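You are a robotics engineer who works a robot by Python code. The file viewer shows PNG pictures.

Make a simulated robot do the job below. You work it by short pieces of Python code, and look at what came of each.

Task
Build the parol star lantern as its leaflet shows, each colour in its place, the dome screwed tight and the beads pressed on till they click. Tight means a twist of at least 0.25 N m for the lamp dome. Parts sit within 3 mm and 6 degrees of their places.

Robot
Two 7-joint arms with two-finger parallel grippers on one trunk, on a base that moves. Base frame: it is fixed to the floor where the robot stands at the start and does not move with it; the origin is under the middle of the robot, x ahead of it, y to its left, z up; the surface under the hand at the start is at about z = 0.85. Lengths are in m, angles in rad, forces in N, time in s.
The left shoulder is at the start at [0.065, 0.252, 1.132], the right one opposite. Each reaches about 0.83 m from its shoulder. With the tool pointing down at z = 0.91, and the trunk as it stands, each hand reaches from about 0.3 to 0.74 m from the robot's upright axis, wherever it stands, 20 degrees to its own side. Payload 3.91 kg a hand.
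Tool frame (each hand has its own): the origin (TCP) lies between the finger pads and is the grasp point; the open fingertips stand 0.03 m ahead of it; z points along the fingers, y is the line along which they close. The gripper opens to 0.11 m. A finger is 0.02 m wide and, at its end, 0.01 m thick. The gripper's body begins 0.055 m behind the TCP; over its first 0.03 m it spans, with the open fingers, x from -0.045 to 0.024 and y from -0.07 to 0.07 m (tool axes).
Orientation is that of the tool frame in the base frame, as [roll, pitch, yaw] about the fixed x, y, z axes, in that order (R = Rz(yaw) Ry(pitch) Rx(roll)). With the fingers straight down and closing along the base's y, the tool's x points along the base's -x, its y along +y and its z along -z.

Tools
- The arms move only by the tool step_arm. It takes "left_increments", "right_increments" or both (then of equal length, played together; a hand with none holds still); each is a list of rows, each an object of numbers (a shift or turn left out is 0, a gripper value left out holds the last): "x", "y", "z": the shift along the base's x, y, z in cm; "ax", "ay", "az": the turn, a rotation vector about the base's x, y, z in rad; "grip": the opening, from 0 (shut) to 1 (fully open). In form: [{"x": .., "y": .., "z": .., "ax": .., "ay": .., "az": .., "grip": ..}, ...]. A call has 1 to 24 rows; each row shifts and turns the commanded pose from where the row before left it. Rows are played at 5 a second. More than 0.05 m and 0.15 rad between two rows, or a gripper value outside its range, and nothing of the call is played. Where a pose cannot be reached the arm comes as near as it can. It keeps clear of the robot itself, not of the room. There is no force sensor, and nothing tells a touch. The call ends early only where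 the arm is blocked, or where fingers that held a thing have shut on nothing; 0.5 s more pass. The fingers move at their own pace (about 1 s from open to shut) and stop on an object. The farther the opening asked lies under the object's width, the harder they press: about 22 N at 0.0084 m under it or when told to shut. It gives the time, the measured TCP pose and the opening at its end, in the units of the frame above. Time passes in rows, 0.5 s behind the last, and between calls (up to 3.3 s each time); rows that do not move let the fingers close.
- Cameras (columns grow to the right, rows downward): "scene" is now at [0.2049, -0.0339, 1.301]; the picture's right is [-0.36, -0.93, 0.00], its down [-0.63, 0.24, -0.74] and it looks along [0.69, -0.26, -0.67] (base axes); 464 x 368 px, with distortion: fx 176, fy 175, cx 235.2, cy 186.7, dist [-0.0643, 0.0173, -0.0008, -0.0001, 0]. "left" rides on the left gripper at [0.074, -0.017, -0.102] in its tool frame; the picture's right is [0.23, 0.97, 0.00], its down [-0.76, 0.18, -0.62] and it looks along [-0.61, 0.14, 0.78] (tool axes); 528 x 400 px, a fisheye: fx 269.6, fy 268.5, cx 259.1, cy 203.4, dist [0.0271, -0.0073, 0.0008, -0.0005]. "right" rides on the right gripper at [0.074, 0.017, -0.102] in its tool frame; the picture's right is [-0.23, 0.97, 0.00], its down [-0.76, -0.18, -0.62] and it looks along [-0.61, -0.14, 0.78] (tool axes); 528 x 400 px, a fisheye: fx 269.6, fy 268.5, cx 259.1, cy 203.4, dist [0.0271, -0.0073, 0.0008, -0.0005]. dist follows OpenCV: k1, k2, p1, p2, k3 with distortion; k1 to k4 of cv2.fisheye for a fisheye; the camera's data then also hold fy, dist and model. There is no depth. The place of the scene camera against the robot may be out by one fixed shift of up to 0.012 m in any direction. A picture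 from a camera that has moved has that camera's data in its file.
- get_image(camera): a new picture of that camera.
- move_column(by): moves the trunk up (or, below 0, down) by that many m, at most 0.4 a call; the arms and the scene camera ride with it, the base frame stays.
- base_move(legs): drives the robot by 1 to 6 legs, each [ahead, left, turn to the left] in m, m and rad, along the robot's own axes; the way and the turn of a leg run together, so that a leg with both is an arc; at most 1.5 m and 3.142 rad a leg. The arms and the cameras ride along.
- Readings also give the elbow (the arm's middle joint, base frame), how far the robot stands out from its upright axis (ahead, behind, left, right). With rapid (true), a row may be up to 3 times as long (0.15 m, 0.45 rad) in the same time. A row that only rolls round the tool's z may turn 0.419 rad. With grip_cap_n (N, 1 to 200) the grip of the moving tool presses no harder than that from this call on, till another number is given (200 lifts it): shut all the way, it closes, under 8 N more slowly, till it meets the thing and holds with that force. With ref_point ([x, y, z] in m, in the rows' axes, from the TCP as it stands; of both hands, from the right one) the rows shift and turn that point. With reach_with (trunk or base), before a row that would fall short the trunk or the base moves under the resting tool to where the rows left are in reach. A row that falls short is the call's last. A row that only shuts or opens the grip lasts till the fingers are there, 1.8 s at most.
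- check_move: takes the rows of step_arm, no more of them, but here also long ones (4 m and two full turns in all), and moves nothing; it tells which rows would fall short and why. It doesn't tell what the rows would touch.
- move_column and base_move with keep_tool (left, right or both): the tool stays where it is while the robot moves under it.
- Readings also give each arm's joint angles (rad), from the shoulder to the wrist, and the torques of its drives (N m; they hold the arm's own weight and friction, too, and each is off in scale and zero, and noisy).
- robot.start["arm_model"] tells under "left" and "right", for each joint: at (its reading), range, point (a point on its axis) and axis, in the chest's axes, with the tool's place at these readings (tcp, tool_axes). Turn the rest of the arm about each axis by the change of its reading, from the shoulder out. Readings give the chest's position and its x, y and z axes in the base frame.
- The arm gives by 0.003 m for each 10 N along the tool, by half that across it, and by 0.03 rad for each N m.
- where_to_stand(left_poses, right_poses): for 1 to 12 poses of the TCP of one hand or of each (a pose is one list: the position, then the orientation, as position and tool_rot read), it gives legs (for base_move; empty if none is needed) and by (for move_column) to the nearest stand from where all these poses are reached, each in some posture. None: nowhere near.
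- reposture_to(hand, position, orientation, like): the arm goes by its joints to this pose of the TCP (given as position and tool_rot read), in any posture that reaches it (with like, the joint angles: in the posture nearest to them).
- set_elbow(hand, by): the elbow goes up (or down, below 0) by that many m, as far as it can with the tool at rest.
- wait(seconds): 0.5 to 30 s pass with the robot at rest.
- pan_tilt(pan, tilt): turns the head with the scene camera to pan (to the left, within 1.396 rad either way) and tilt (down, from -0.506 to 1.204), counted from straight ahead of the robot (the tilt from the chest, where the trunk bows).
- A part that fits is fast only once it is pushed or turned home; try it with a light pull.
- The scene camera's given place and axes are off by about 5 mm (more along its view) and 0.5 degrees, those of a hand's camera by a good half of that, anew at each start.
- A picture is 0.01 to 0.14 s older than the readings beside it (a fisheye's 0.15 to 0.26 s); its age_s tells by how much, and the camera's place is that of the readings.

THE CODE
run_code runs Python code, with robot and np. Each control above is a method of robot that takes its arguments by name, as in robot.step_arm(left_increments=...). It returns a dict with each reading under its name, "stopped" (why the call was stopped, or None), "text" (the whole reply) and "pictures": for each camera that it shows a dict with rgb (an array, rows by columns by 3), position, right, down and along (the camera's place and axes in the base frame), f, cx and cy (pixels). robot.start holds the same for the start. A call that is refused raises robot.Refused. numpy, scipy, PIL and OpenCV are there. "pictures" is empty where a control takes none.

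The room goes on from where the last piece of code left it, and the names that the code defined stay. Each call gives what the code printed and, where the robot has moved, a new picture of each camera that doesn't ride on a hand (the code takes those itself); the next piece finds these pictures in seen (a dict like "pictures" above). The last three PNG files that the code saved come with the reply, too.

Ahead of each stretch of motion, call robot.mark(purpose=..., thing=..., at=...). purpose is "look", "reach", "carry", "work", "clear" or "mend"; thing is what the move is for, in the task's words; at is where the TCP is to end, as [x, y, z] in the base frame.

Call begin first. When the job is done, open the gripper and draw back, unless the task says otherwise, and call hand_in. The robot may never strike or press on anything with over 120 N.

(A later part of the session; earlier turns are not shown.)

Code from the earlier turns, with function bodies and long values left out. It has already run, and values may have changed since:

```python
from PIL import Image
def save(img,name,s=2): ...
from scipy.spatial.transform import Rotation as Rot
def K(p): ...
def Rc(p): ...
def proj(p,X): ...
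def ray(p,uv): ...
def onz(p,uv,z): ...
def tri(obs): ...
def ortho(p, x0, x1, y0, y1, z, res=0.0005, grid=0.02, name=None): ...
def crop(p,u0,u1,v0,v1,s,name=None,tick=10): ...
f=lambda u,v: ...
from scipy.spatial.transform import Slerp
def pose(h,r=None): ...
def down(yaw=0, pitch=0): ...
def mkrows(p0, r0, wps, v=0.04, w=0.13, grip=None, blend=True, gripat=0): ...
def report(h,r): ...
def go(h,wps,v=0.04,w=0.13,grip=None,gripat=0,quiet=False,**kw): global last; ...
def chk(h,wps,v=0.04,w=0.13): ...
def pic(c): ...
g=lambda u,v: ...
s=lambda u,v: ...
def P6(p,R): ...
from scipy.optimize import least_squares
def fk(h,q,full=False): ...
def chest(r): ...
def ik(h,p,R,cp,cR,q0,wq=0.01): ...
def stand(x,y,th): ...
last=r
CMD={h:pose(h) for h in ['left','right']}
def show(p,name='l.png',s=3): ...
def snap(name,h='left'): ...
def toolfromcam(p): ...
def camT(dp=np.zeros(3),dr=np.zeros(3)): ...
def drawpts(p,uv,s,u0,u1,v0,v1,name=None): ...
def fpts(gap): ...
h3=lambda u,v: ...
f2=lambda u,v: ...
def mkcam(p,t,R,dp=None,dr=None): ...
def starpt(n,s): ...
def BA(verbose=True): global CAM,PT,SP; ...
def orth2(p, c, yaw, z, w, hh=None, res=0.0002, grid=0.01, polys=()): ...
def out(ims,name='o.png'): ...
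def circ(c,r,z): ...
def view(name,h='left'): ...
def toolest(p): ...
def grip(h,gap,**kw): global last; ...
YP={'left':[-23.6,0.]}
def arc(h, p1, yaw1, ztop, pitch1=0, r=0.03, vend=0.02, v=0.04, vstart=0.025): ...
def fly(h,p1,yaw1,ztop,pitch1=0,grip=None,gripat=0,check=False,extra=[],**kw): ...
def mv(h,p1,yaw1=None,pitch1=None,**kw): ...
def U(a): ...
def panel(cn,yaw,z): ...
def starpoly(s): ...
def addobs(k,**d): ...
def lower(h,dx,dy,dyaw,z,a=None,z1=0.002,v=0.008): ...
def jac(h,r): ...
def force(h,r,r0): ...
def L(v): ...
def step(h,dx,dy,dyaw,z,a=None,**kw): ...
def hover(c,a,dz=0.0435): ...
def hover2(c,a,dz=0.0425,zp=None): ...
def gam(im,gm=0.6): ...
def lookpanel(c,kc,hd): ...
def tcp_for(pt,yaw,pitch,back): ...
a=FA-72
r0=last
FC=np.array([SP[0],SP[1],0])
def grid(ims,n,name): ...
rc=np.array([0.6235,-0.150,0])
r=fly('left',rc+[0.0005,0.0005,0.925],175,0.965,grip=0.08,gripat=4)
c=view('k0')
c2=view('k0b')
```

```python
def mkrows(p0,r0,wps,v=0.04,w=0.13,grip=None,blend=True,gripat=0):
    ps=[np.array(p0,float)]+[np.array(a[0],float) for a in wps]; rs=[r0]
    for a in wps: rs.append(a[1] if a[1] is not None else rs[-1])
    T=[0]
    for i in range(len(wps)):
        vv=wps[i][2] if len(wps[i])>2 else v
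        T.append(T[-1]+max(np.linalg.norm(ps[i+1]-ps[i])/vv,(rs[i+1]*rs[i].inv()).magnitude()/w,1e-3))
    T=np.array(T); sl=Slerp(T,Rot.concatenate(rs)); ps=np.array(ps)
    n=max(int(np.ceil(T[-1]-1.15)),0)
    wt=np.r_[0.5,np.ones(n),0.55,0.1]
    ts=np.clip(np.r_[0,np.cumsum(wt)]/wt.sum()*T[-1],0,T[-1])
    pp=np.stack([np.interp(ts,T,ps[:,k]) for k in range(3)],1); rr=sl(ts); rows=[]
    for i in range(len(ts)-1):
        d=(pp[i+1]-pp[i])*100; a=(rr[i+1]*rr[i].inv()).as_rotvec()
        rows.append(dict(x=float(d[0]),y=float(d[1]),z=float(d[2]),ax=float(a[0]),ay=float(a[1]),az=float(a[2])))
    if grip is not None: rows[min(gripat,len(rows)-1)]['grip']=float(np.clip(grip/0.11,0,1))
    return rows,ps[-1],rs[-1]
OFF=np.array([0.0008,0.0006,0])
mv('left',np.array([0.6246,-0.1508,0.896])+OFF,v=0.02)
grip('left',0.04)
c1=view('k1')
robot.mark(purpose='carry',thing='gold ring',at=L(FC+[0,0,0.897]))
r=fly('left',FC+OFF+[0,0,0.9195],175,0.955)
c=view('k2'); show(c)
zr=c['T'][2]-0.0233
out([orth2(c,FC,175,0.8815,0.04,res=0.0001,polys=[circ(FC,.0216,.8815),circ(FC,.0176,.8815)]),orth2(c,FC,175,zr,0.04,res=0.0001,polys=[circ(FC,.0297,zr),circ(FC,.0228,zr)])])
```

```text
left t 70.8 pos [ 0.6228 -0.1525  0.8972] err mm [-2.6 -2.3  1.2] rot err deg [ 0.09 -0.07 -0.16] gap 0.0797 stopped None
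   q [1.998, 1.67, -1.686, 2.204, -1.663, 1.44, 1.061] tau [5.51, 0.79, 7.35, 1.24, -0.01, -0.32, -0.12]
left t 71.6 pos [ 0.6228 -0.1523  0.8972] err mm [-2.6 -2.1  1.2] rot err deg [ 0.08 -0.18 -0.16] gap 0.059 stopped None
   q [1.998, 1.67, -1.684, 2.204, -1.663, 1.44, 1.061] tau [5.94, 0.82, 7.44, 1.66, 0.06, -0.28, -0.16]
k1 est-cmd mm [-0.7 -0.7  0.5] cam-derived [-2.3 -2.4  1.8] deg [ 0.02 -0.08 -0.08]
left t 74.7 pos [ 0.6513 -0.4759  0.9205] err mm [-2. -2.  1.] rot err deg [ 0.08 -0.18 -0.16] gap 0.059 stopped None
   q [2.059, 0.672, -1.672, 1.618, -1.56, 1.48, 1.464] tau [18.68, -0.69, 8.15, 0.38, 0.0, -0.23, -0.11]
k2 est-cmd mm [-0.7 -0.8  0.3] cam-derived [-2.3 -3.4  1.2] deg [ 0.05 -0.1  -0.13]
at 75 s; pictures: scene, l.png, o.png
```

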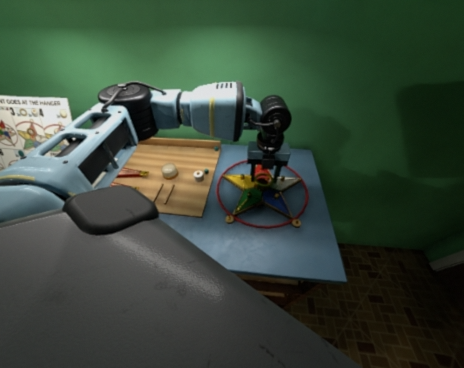

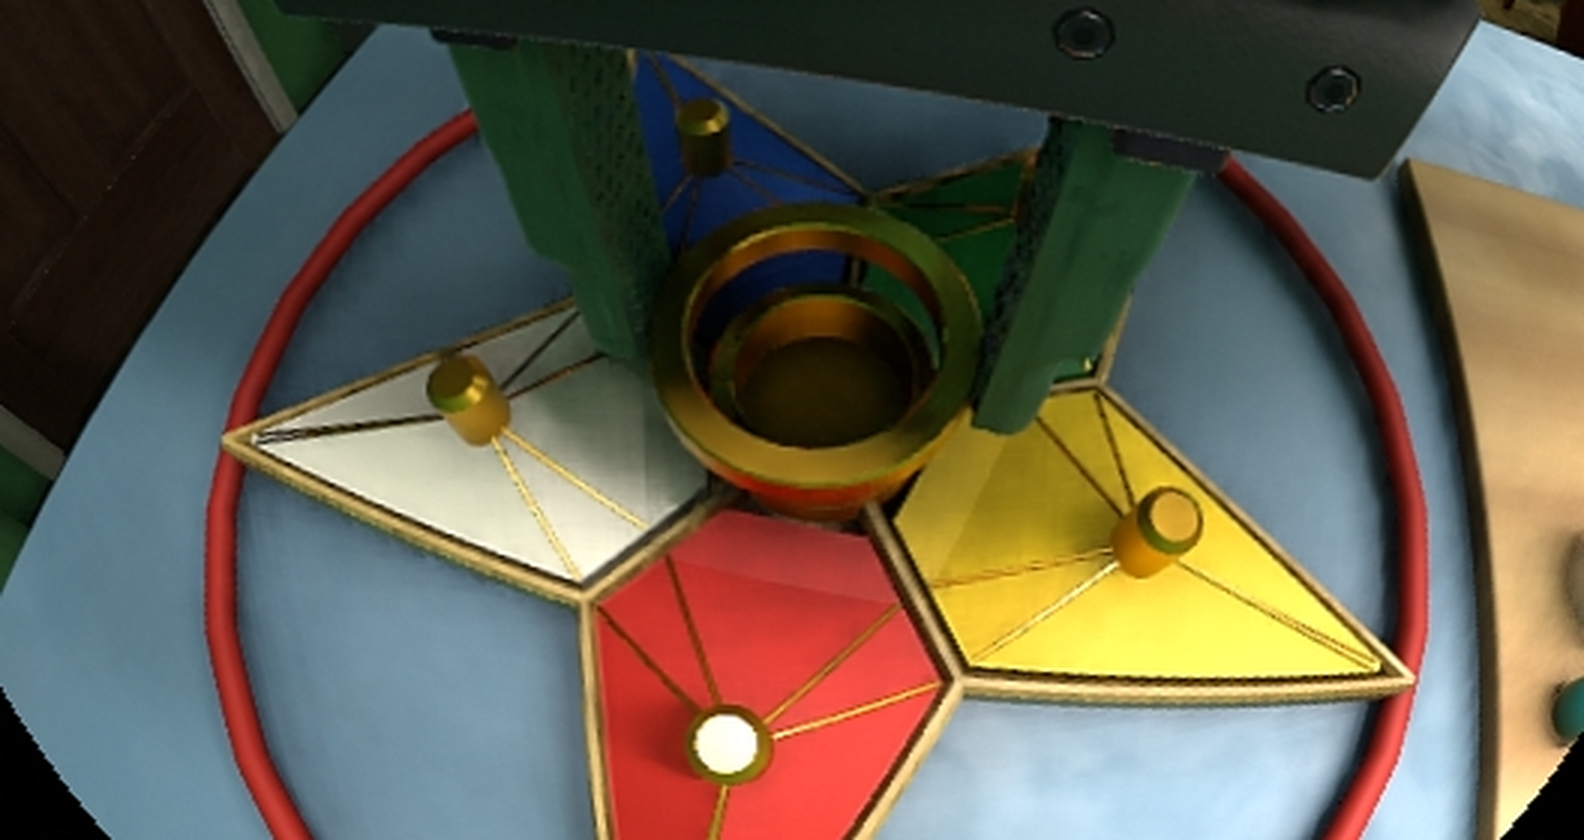

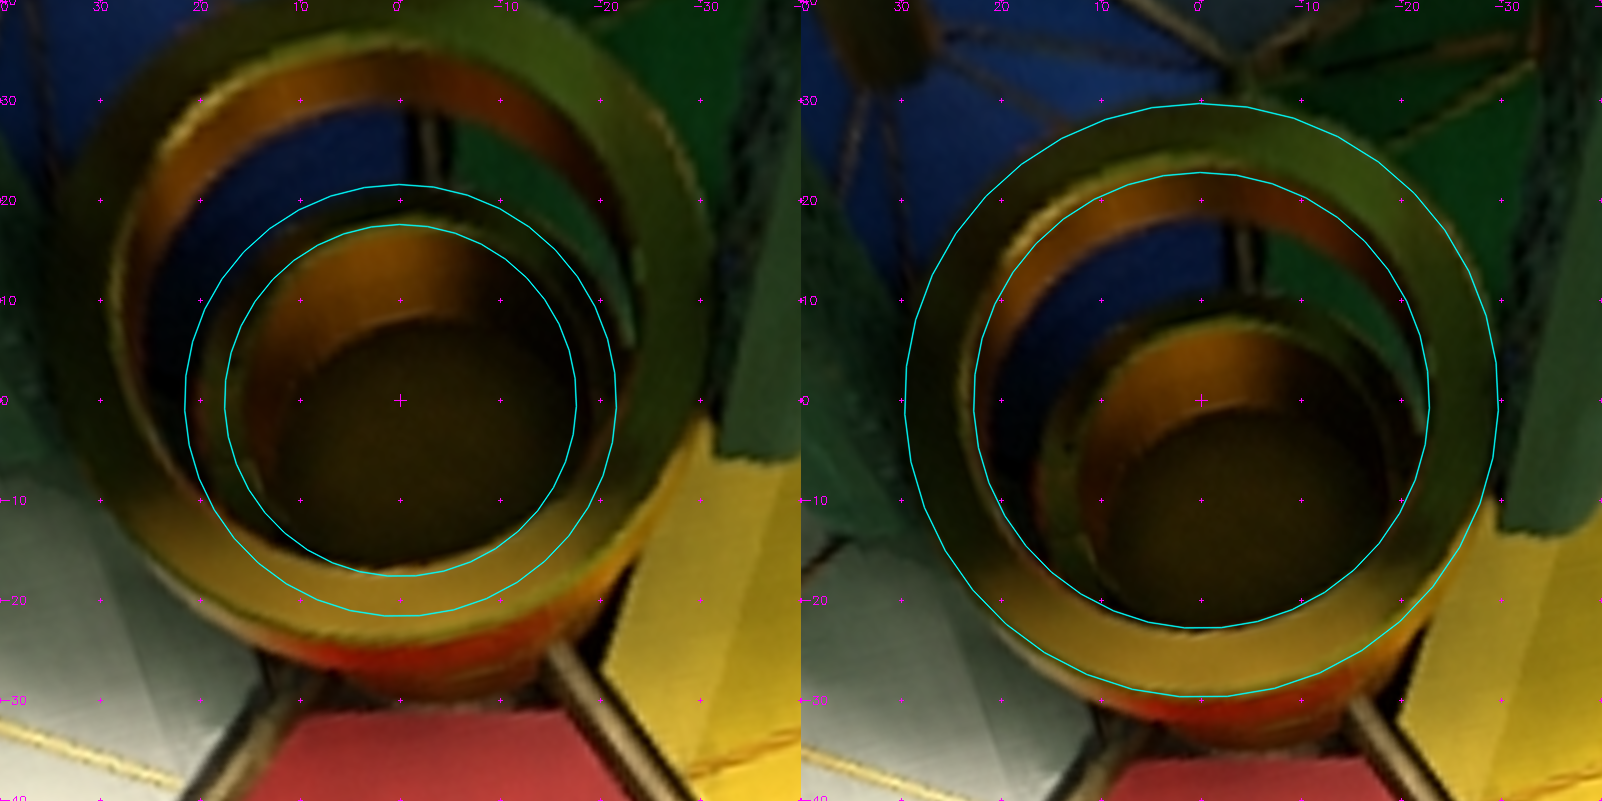

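```python
def reloc(c,**d):
    ns=list(d); uv=np.array([h3(*d[n]) for n in ns]); X=np.array([PT[n] for n in ns])-np.r_[FC[:2],0]
    def res(x): return (proj(c,Rot.from_rotvec([0,0,x[3]]).apply(X)+FC+x[:3])-uv).ravel()
    s=least_squares(res,np.zeros(4),x_scale=.001)
    a=YP['left'][0]
    print('frame seen at mm',np.round(s.x[:3]*1000,2),'local',round(s.x[:3]@U(a)*1000,2),round(s.x[:3]@U(a+90)*1000,2),'turn',round(np.degrees(s.x[3]),2),'res',np.round(s.fun,1)); return s.x
d=dict(W=(225,440),RW=(585,595),RY=(959,681),Y=(1411,679),YG=(1102,383),GB=(868,199))
reloc(c,**d); addobs('k2',trayR=(1409,160),**d)
```

```text
frame seen at mm [0.83 1.87 0.57] local -0.66 -1.94 turn -0.05 res [-0.2  0.6  0.2 -1.1 -0.6 -0.  -0.  -0.1  1.7  0.4 -1.   0.4]
at 75 s; pictures: none, as the robot has not moved
```

```python
r0=last
r=lower('left',-0.6,-1.65,0,0.909); F=force('left',r,r0)
if F[2]>-6:
    r=mv('left',np.r_[CMD['left'][0][:2],0.8962],v=0.01); force('left',r,r0)
c=view('k3'); show(c)
zr=c['T'][2]-0.0233
out([orth2(c,FC,175,0.8815,0.04,res=0.0001,polys=[circ(FC,.0216,.8815),circ(FC,.0176,.8815)]),orth2(c,FC,175,zr,0.04,res=0.0001,polys=[circ(FC,.0297,zr),circ(FC,.0228,zr)])])
```

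```text
left t 75.9 pos [ 0.6518 -0.4745  0.9101] err mm [-2.3 -2.2  1.1] rot err deg [ 0.08 -0.18 -0.16] gap 0.059 stopped None
   q [2.042, 0.679, -1.679, 1.62, -1.576, 1.464, 1.463] tau [18.19, -0.14, 8.28, 0.76, -0.06, -0.33, -0.13]
force by tool N [ 0.1 -0.3 -0.5] dtau [-0.49  0.55  0.13  0.38 -0.06 -0.1  -0.02]
left t 77.0 pos [ 0.6515 -0.4748  0.8961] err mm [-2.6 -2.5 -0.1] rot err deg [ 0.08 -0.18 -0.16] gap 0.059 stopped None
   q [2.021, 0.674, -1.686, 1.613, -1.593, 1.443, 1.463] tau [18.46, 0.26, 7.93, 1.29, 0.03, -0.17, -0.06]
force by tool N [-0.6  0.8 -0. ] dtau [-0.22  0.95 -0.22  0.91  0.03  0.06  0.05]
k3 est-cmd mm [-0.9 -0.7  0.2] cam-derived [-3.1 -2.3  1.6] deg [ 0.06 -0.08 -0.11]
at 77 s; pictures: scene, l.png, o.png
```

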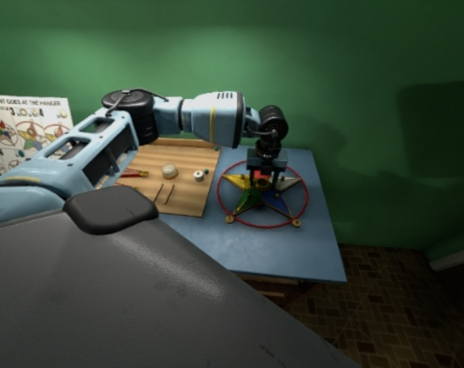

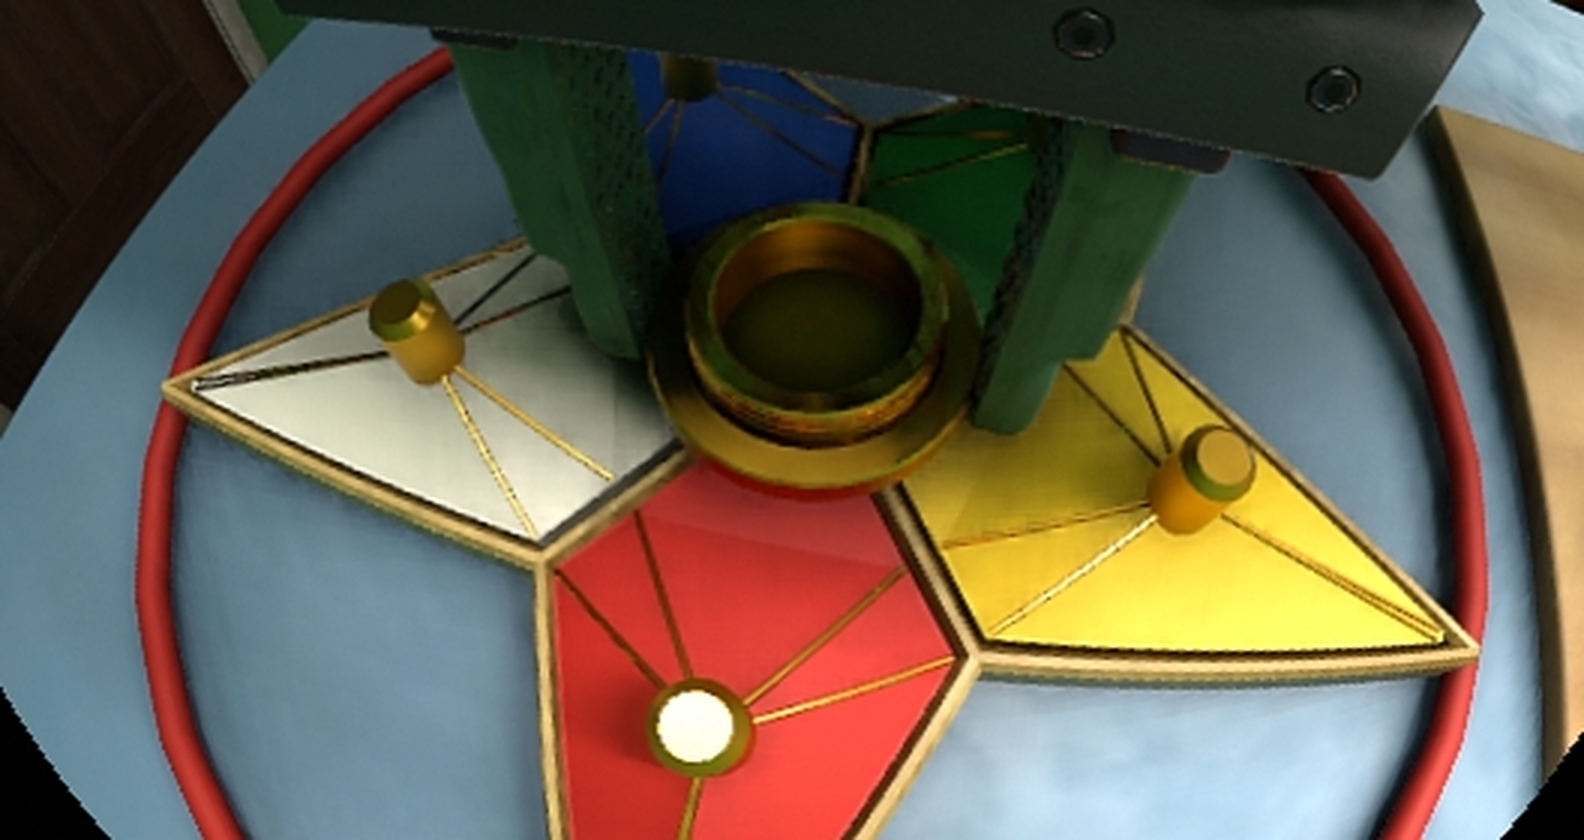

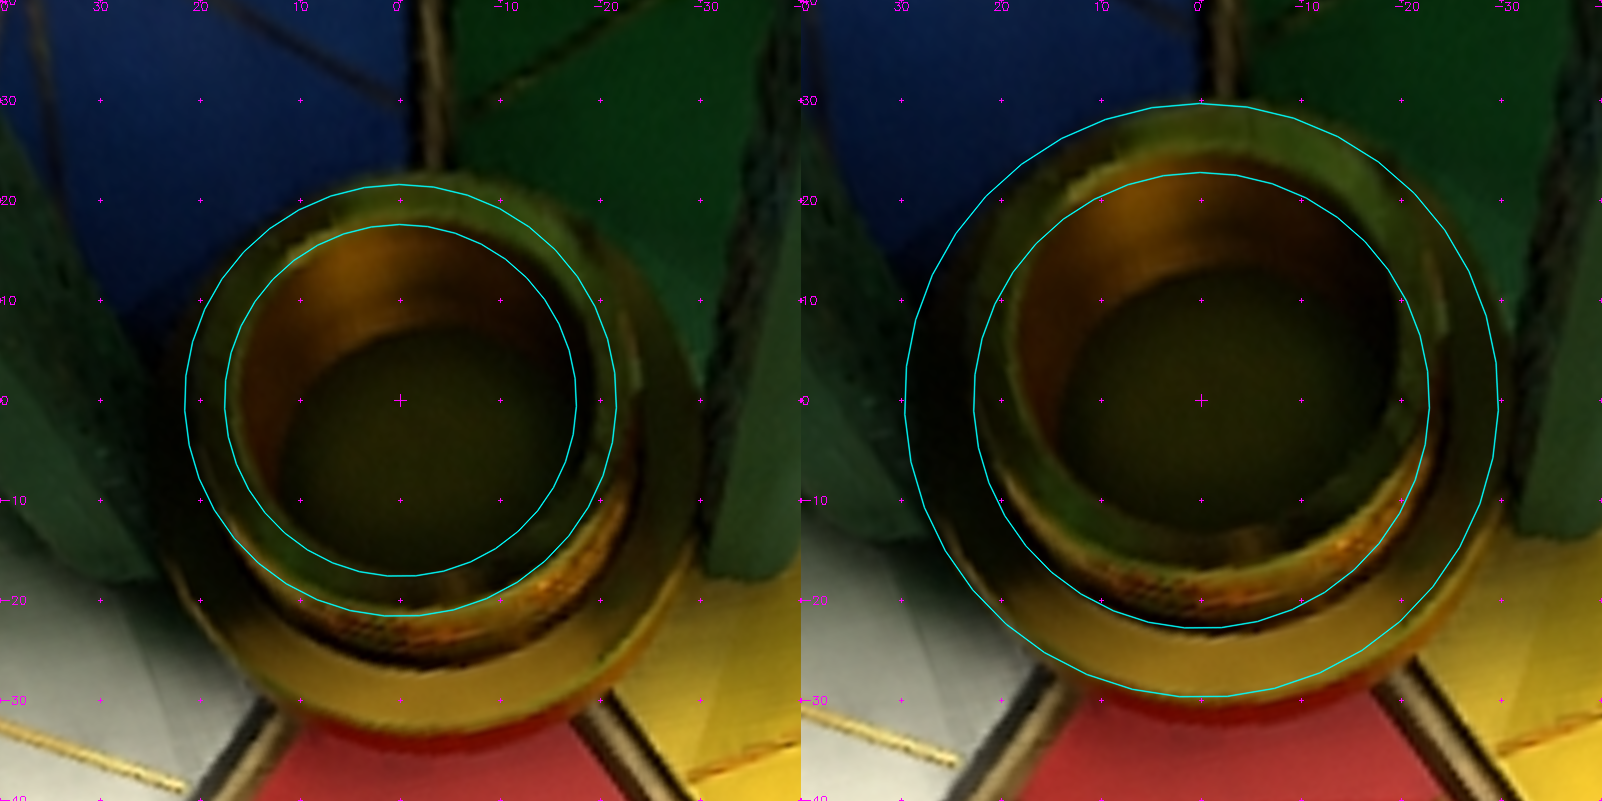

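```python
robot.mark(purpose='clear',thing='gold ring',at=L(CMD['left'][0]+[0,0,0.05]))
grip('left',0.067)
c=view('k4'); show(c,'a.png')
CMD['left']=(CMD['left'][0]+[-0.0013,-0.002,0.0003],CMD['left'][1])
lc=np.array([0.693,-0.259,0]); print(PT['flame'])
robot.mark(purpose='reach',thing='lamp',at=L(lc+[0,0,0.905]))
r=fly('left',lc+[0,0,0.93],175,0.955,grip=0.052,gripat=4)
c=view('m0'); show(c)
out([orth2(c,lc,175,0.8835,0.04,res=0.0001,polys=[circ(lc,.0167,.8835),circ(lc,.0167,.856)])])
```

```text
left t 77.8 pos [ 0.6526 -0.4746  0.8974] err mm [-1.5 -2.3  1.2] rot err deg [ 0.13 -0.18 -0.16] gap 0.0669 stopped None
   q [2.021, 0.674, -1.686, 1.613, -1.593, 1.447, 1.463] tau [17.35, -0.54, 7.34, 1.09, -0.07, -0.35, -0.06]
k4 est-cmd mm [-0.6 -0.8  0.5] cam-derived [-2.8 -3.1  2.3] deg [ 0.13 -0.15 -0.17]
[ 0.6925 -0.2594  0.8886]
left t 80.1 pos [ 0.6932 -0.2594  0.9302] err mm [ 0.2 -0.4  0.2] rot err deg [-0.05 -0.23 -0.16] gap 0.0517 stopped None
   q [2.096, 1.281, -1.676, 1.902, -1.576, 1.513, 1.143] tau [12.25, -1.05, 8.0, 0.79, -0.04, -0.23, -0.08]
m0 est-cmd mm [-0.  -0.2  0.2] cam-derived [-0.4 -1.2  1.2] deg [-0.1  -0.18 -0.18]
at 80 s; pictures: scene, a.png, l.png, o.png
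```

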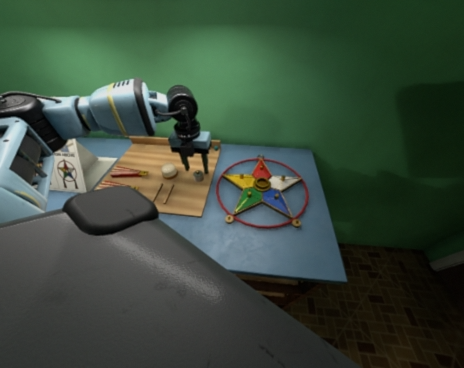

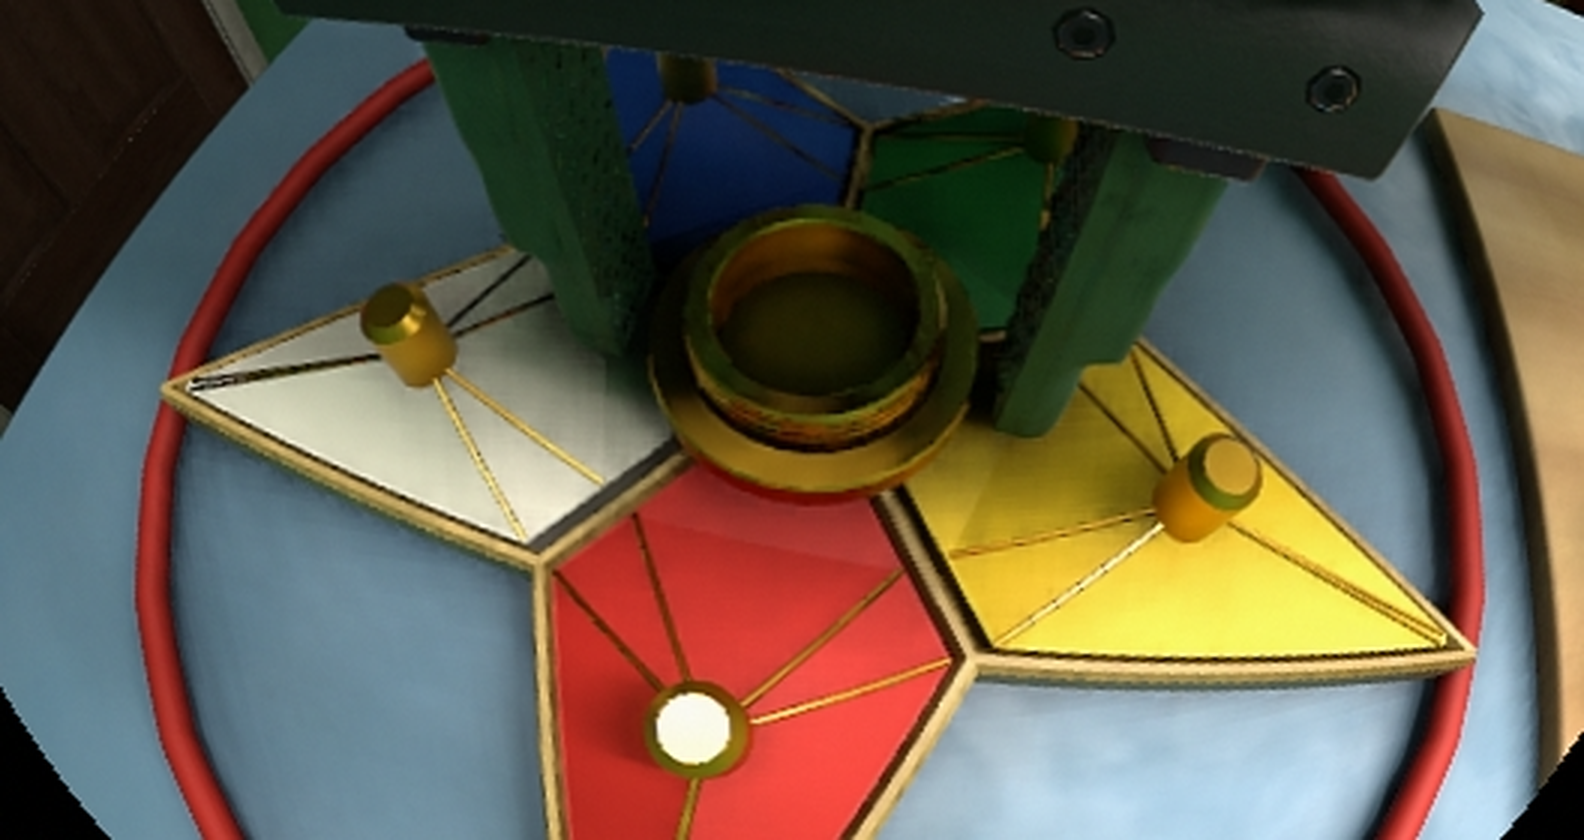

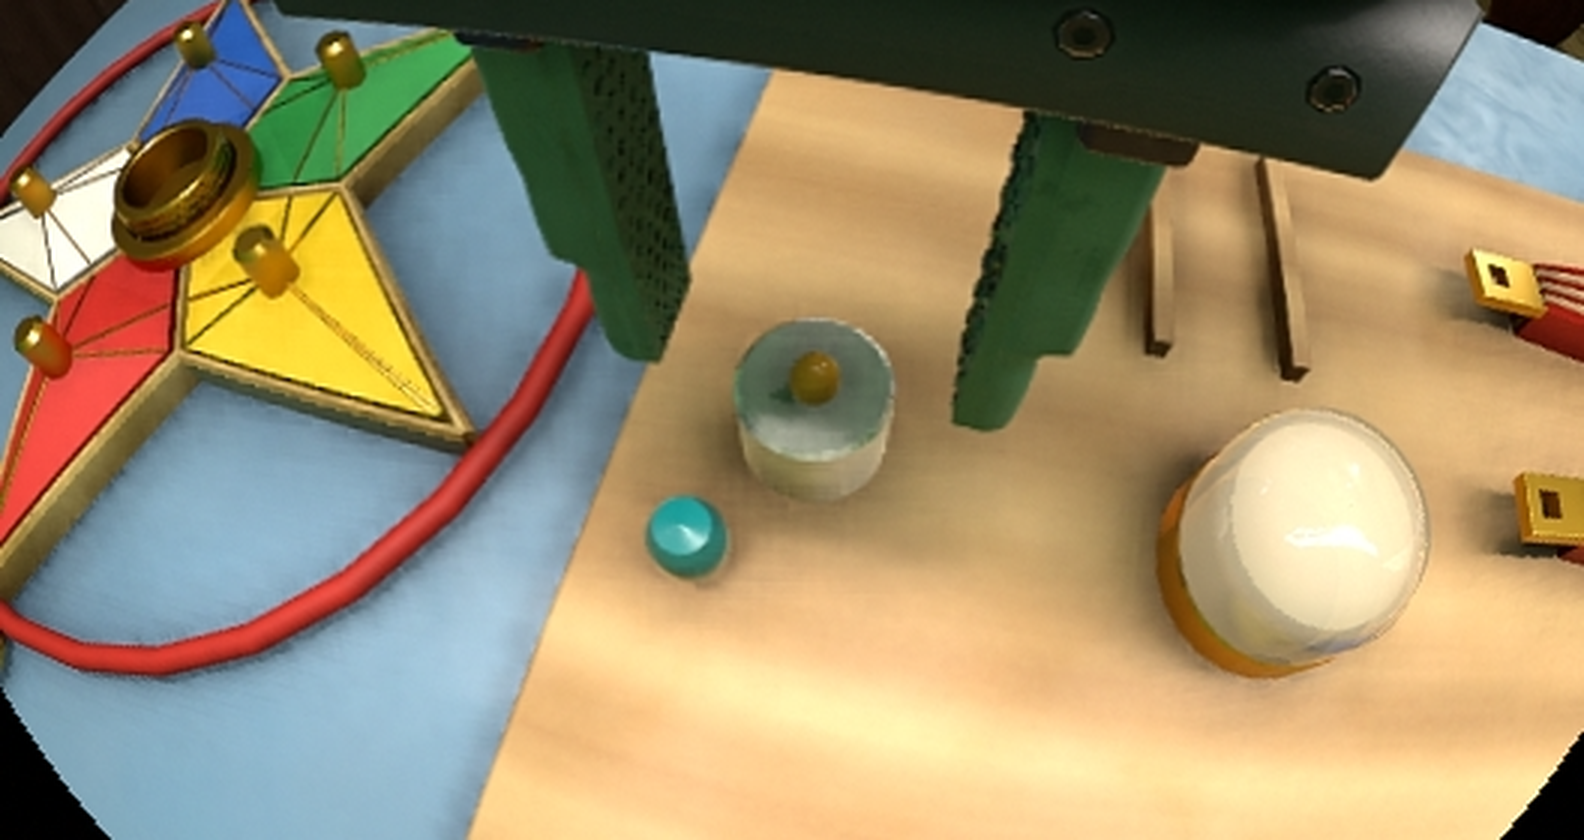

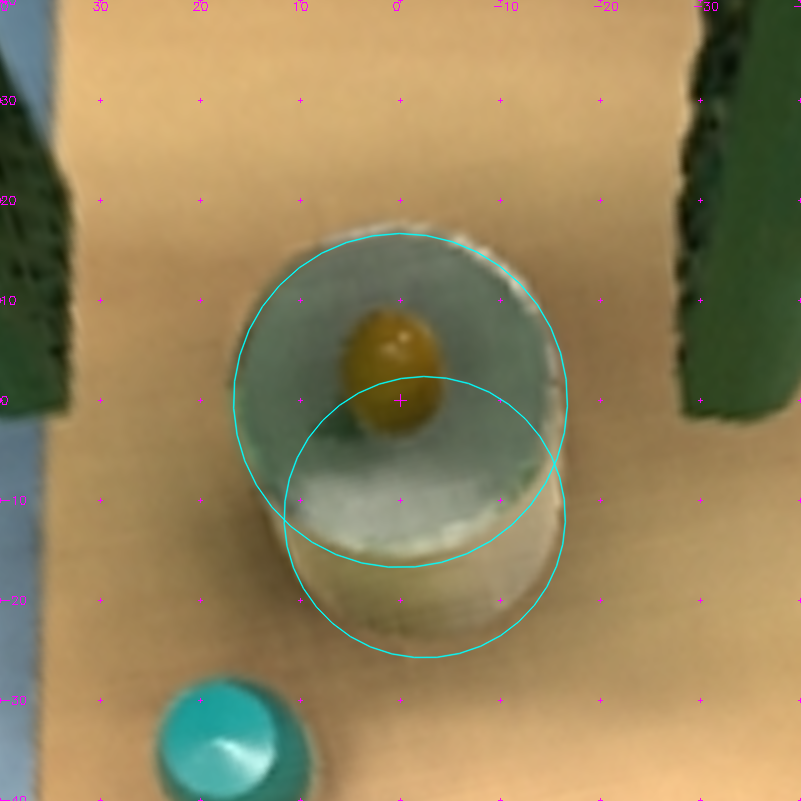

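```python
addobs('k4',W=(166,388),RW=(541,565),RY=(971,661),Y=(1474,654),GB=(864,127),trayR=(1436,110))
addobs('m0',RY=(180,354),YG=(344,185),Y=(466,431),GB=(284,77),RW=(52,298),flame=(815,377),t2=(1498,276),t1=(1550,505),bead2=(687,537))
addobs('k0',YG=(18,308),G=(214,107),Y=(50,567),flame=(211,583),t2=(1244,486),bead2=(160,699),pegL=(259,90))
BA(False); FC=np.array([SP[0],SP[1],0]); FA=np.degrees(SP[3])
c=CAM['k4']
out([gam(orth2(c,FC+U(FA+b)*0.0705,FA+b,0.8637,0.04,0.08,res=0.00015,grid=0.0105,polys=[panel(FC+U(FA+b)*0.0705,FA+b,.8637)]+starpoly(SP)),0.8) for b in (-72,0,72)])
out([gam(orth2(c,FC+U(FA+b)*0.0705,FA+b,0.8637,0.04,0.08,res=0.00015,grid=0.0105),0.8) for b in (-72,0,72)],'a.png')
```

```text
rms 0.9626925824109254 dp [-0.      0.0017  0.0022] [0.0003 0.0002 0.0006] dr [-0.0031 -0.005   0.001 ] [0.0007 0.0013 0.001 ] fing [ 0.001  -0.0002 -0.0006] 
star [ 0.6527 -0.4742  0.8632 -0.0737  0.1449  0.0622] [0.0002 0.0003 0.0006 0.0012 0.0003 0.0001]
at 80 s; pictures: o.png, a.png
```

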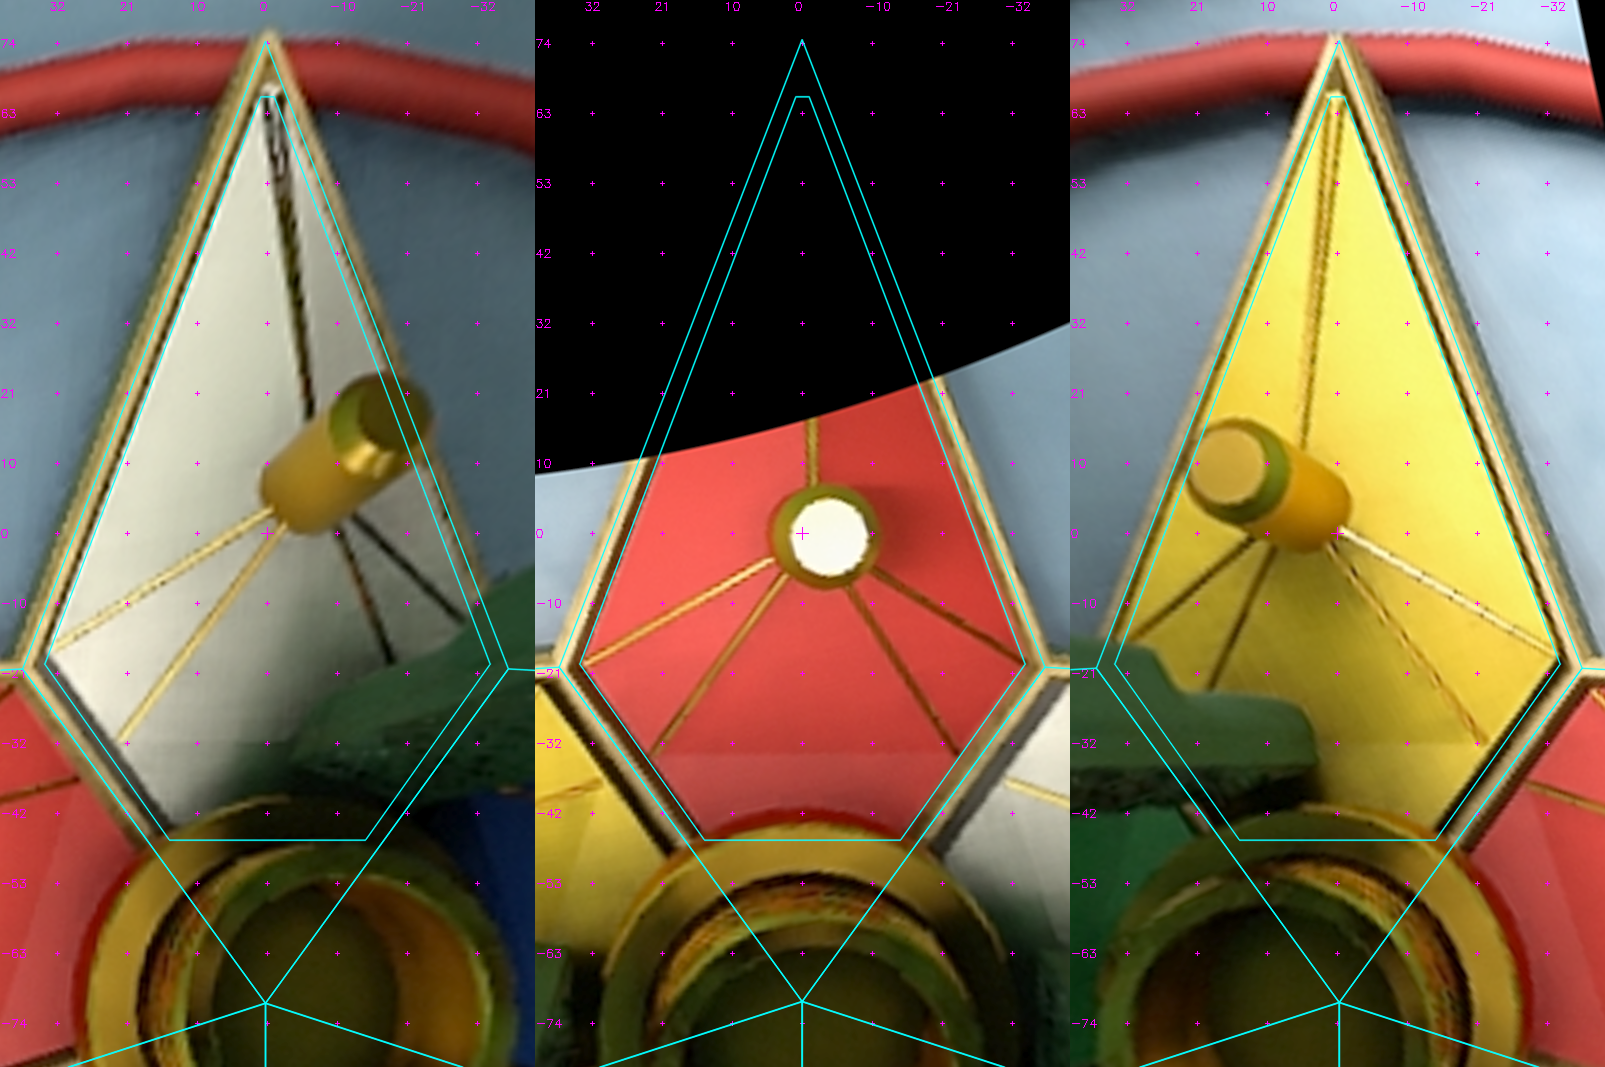

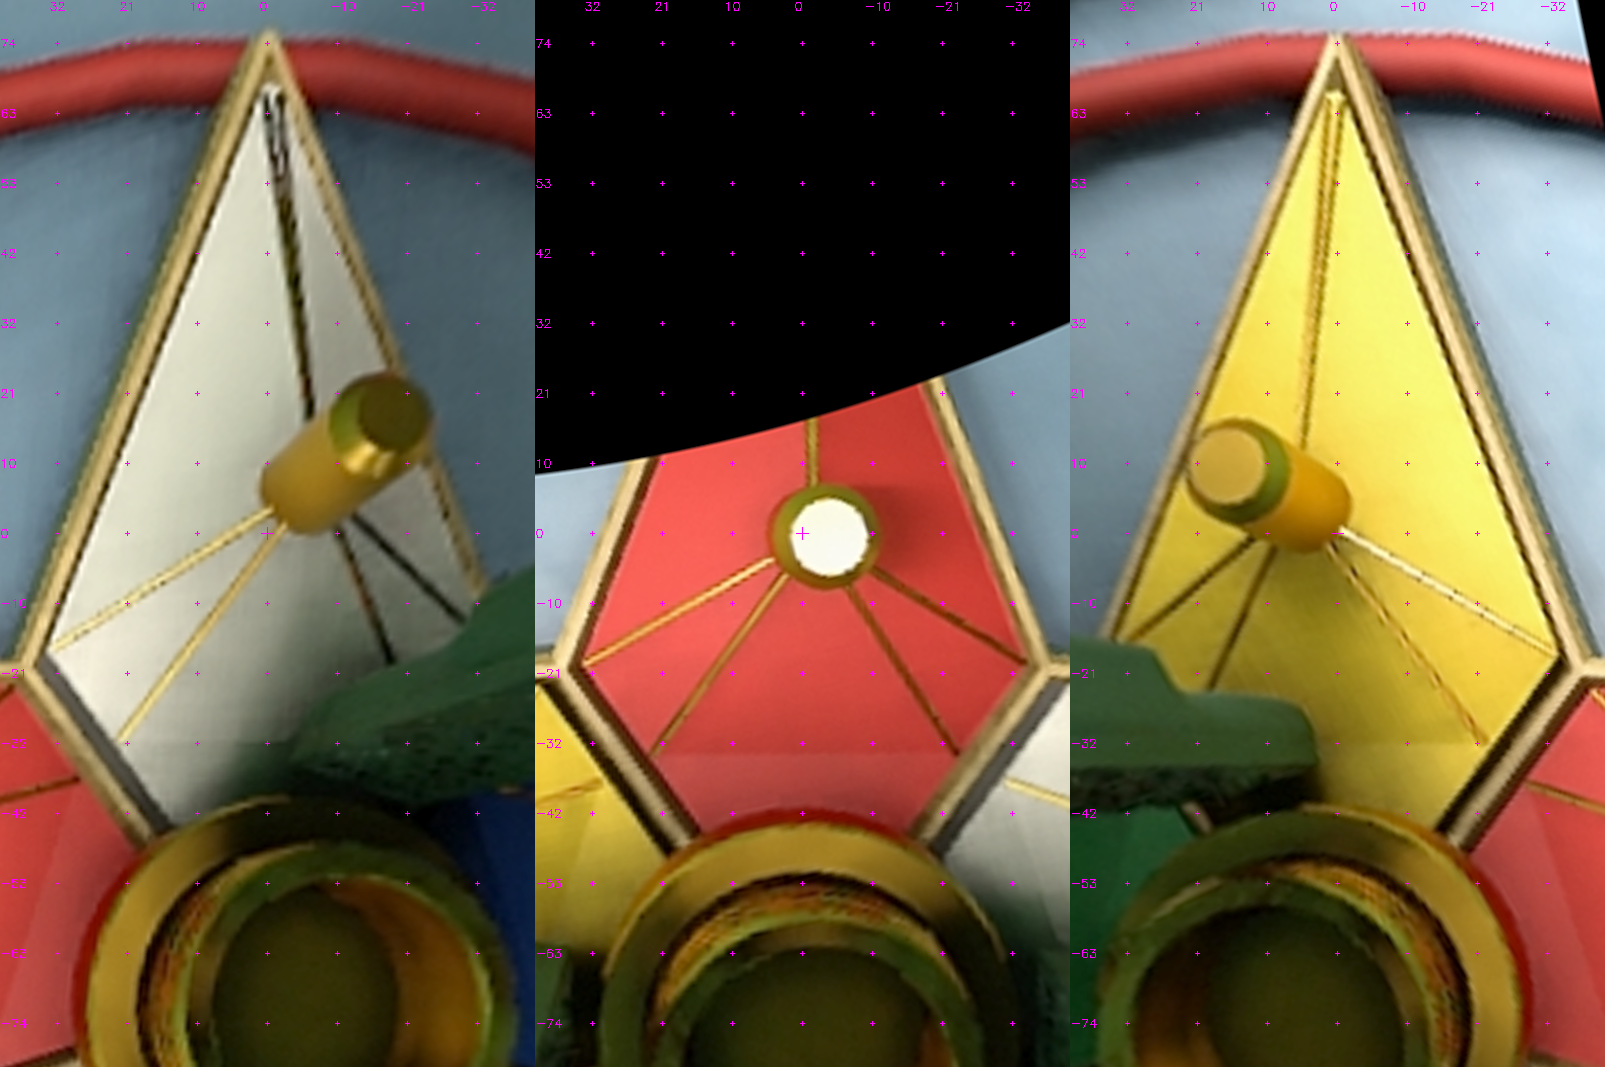

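```python
step('left',0.9,0.3,0,0.9045,v=0.02)
grip('left',0.015)
c1=view('m1')
robot.mark(purpose='carry',thing='lamp',at=L(FC+[0,0,0.914]))
r=fly('left',FC+[0,0,0.9325],175,0.965)
c=view('m2'); show(c)
zr=c['T'][2]-0.021
out([orth2(c,FC,175,0.8815,0.04,res=0.0001,polys=[circ(FC,.0216,.8815),circ(FC,.0176,.8815)]),orth2(c,FC,175,zr,0.04,res=0.0001,polys=[circ(FC,.0167,zr),circ(FC,.0167,zr-.026)])])
```

```text
left t 81.3 pos [ 0.6915 -0.2603  0.905 ] err mm [-0.6 -1.1  0.5] rot err deg [ 0.07 -0.24 -0.16] gap 0.0517 stopped None
   q [2.046, 1.274, -1.691, 1.901, -1.613, 1.457, 1.15] tau [11.8, -0.17, 8.33, 1.49, 0.01, -0.32, -0.05]
left t 82.1 pos [ 0.6915 -0.2602  0.9049] err mm [-0.6 -1.   0.4] rot err deg [ 0.07 -0.24 -0.16] gap 0.0318 stopped None
   q [2.046, 1.274, -1.691, 1.901, -1.613, 1.456, 1.15] tau [12.27, -0.77, 8.16, 1.43, 0.04, -0.23, -0.11]
m1 est-cmd mm [-0.2 -0.3  0.1] cam-derived [-0.9 -0.8  0.1] deg [ 0.   -0.18 -0.12]
left t 84.7 pos [ 0.652  -0.4753  0.9326] err mm [-0.7 -1.1  0.1] rot err deg [ 0.07 -0.24 -0.16] gap 0.0318 stopped None
   q [2.08, 0.682, -1.658, 1.628, -1.55, 1.504, 1.464] tau [18.91, -0.05, 8.47, 0.58, 0.08, -0.15, -0.09]
m2 est-cmd mm [-0.1 -0.1  0. ] cam-derived [-0.2  0.2  0.2] deg [-0.01 -0.19 -0.16]
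at 85 s; pictures: scene, l.png, o.png
```

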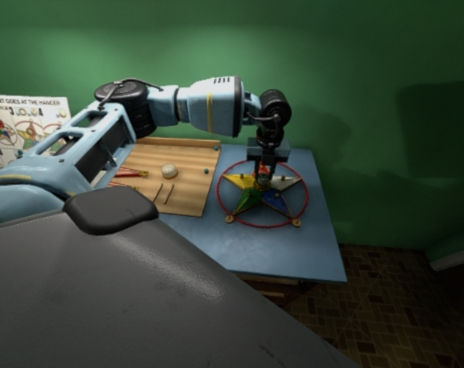

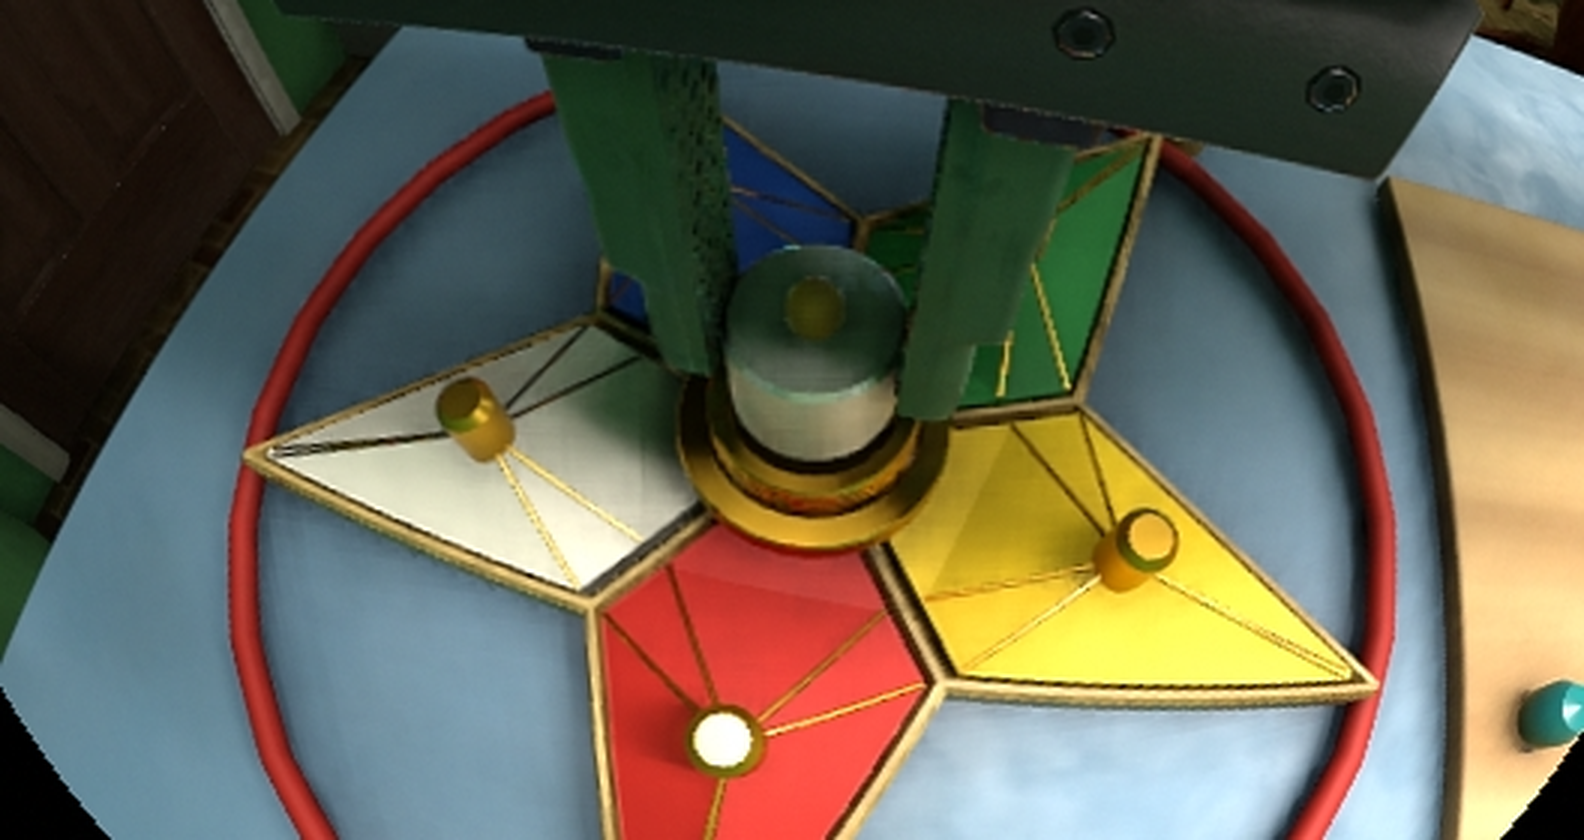

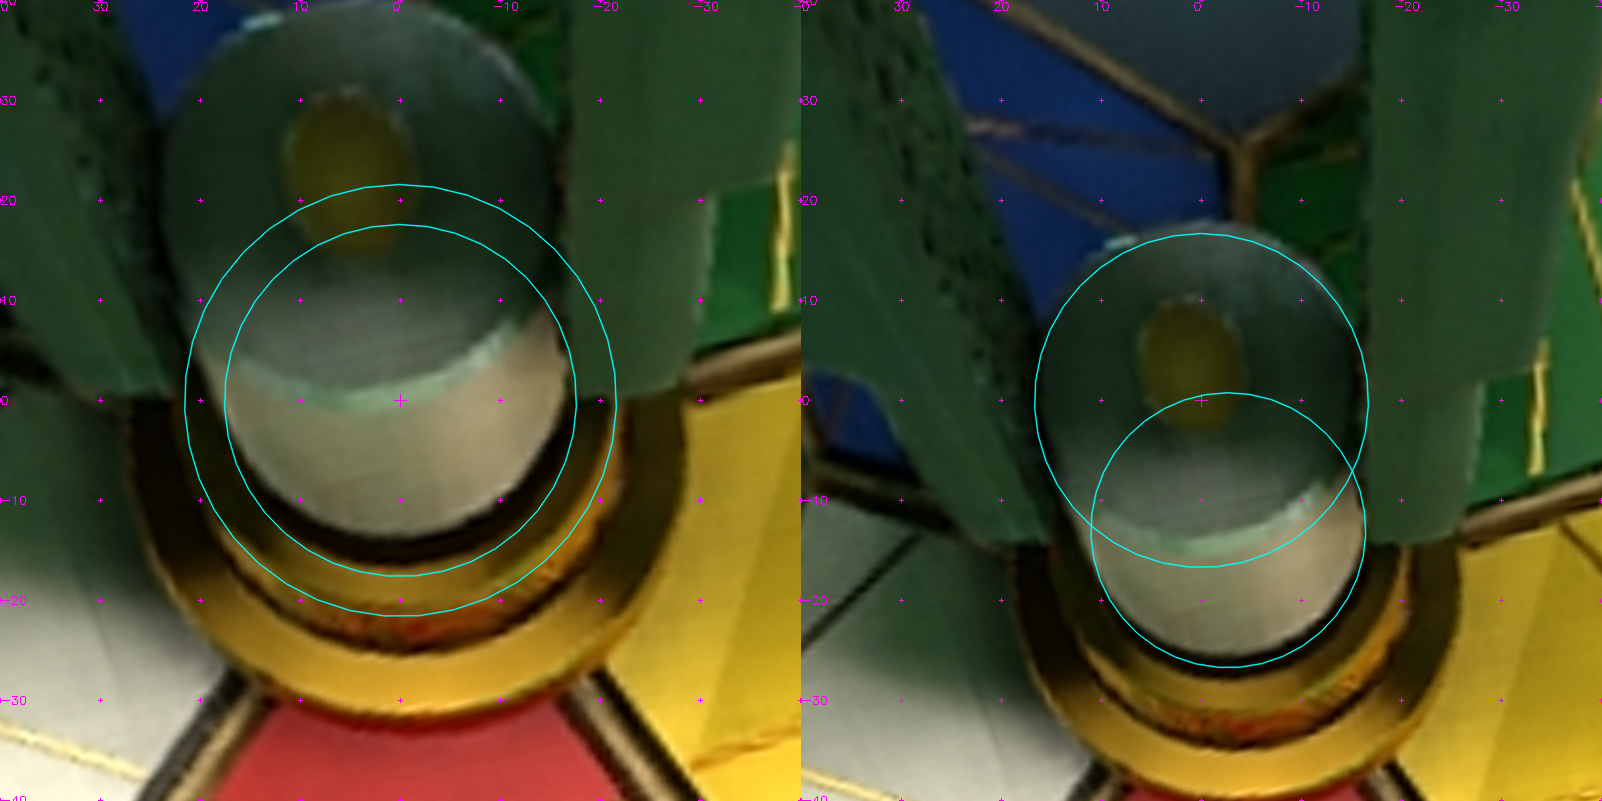

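```python
reloc(c,W=(249,456),RW=(594,605),RY=(940,685),Y=(1376,685),GB=(862,222),YG=(1080,403),WB=(598,315))
r0=last
r=lower('left',-0.4,-0.2,0,0.923); F=force('left',r,r0)
if F[2]>-5:
    r=mv('left',np.r_[CMD['left'][0][:2],0.9135],v=0.008); force('left',r,r0)
c=view('m3'); show(c)
dc=np.array([0.716,-0.151,0])
grid([orth2(CAM[k],dc,0,0.857,0.055,res=0.000225,grid=0.0099,polys=[circ(dc,.0265,.857),circ(dc,.0265,.867),circ(dc,.025,.89)]) for k in ('f0','g1','b0','m0','y0','k0')],3,'o.png')
```

```text
frame seen at mm [-0.22  0.36  1.29] local 0.25 -0.34 turn -0.07 res [ 0.5  0.4  0.5 -0.5 -1.2  0.4  0.2 -0.5 -0.3 -0.4  1.2  0.5 -0.6 -0. ]
left t 85.8 pos [ 0.6522 -0.473   0.9242] err mm [-0.9  1.1  1.2] rot err deg [ 0.01 -0.29 -0.1 ] gap 0.0318 stopped None
   q [2.065, 0.682, -1.663, 1.627, -1.562, 1.492, 1.466] tau [18.15, -0.06, 8.15, 0.92, -0.01, -0.3, -0.07]
force by tool N [ 0.1 -0.7 -1.6] dtau [-0.76 -0.01 -0.32  0.34 -0.09 -0.15  0.02]
left t 86.7 pos [ 0.6523 -0.4739  0.9148] err mm [-0.8  0.2  1.3] rot err deg [ 0.02 -0.17 -0.1 ] gap 0.0318 stopped None
   q [2.049, 0.681, -1.669, 1.625, -1.574, 1.477, 1.464] tau [18.62, -0.73, 8.29, 0.88, 0.02, -0.28, -0.03]
force by tool N [-0.2 -0.9 -0.9] dtau [-0.29 -0.68 -0.18  0.3  -0.06 -0.13  0.06]
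m3 est-cmd mm [-0.1 -0.   0.3] cam-derived [ 0.1 -0.5  0.4] deg [-0.02 -0.16 -0.1 ]
at 87 s; pictures: scene, l.png, o.png
```

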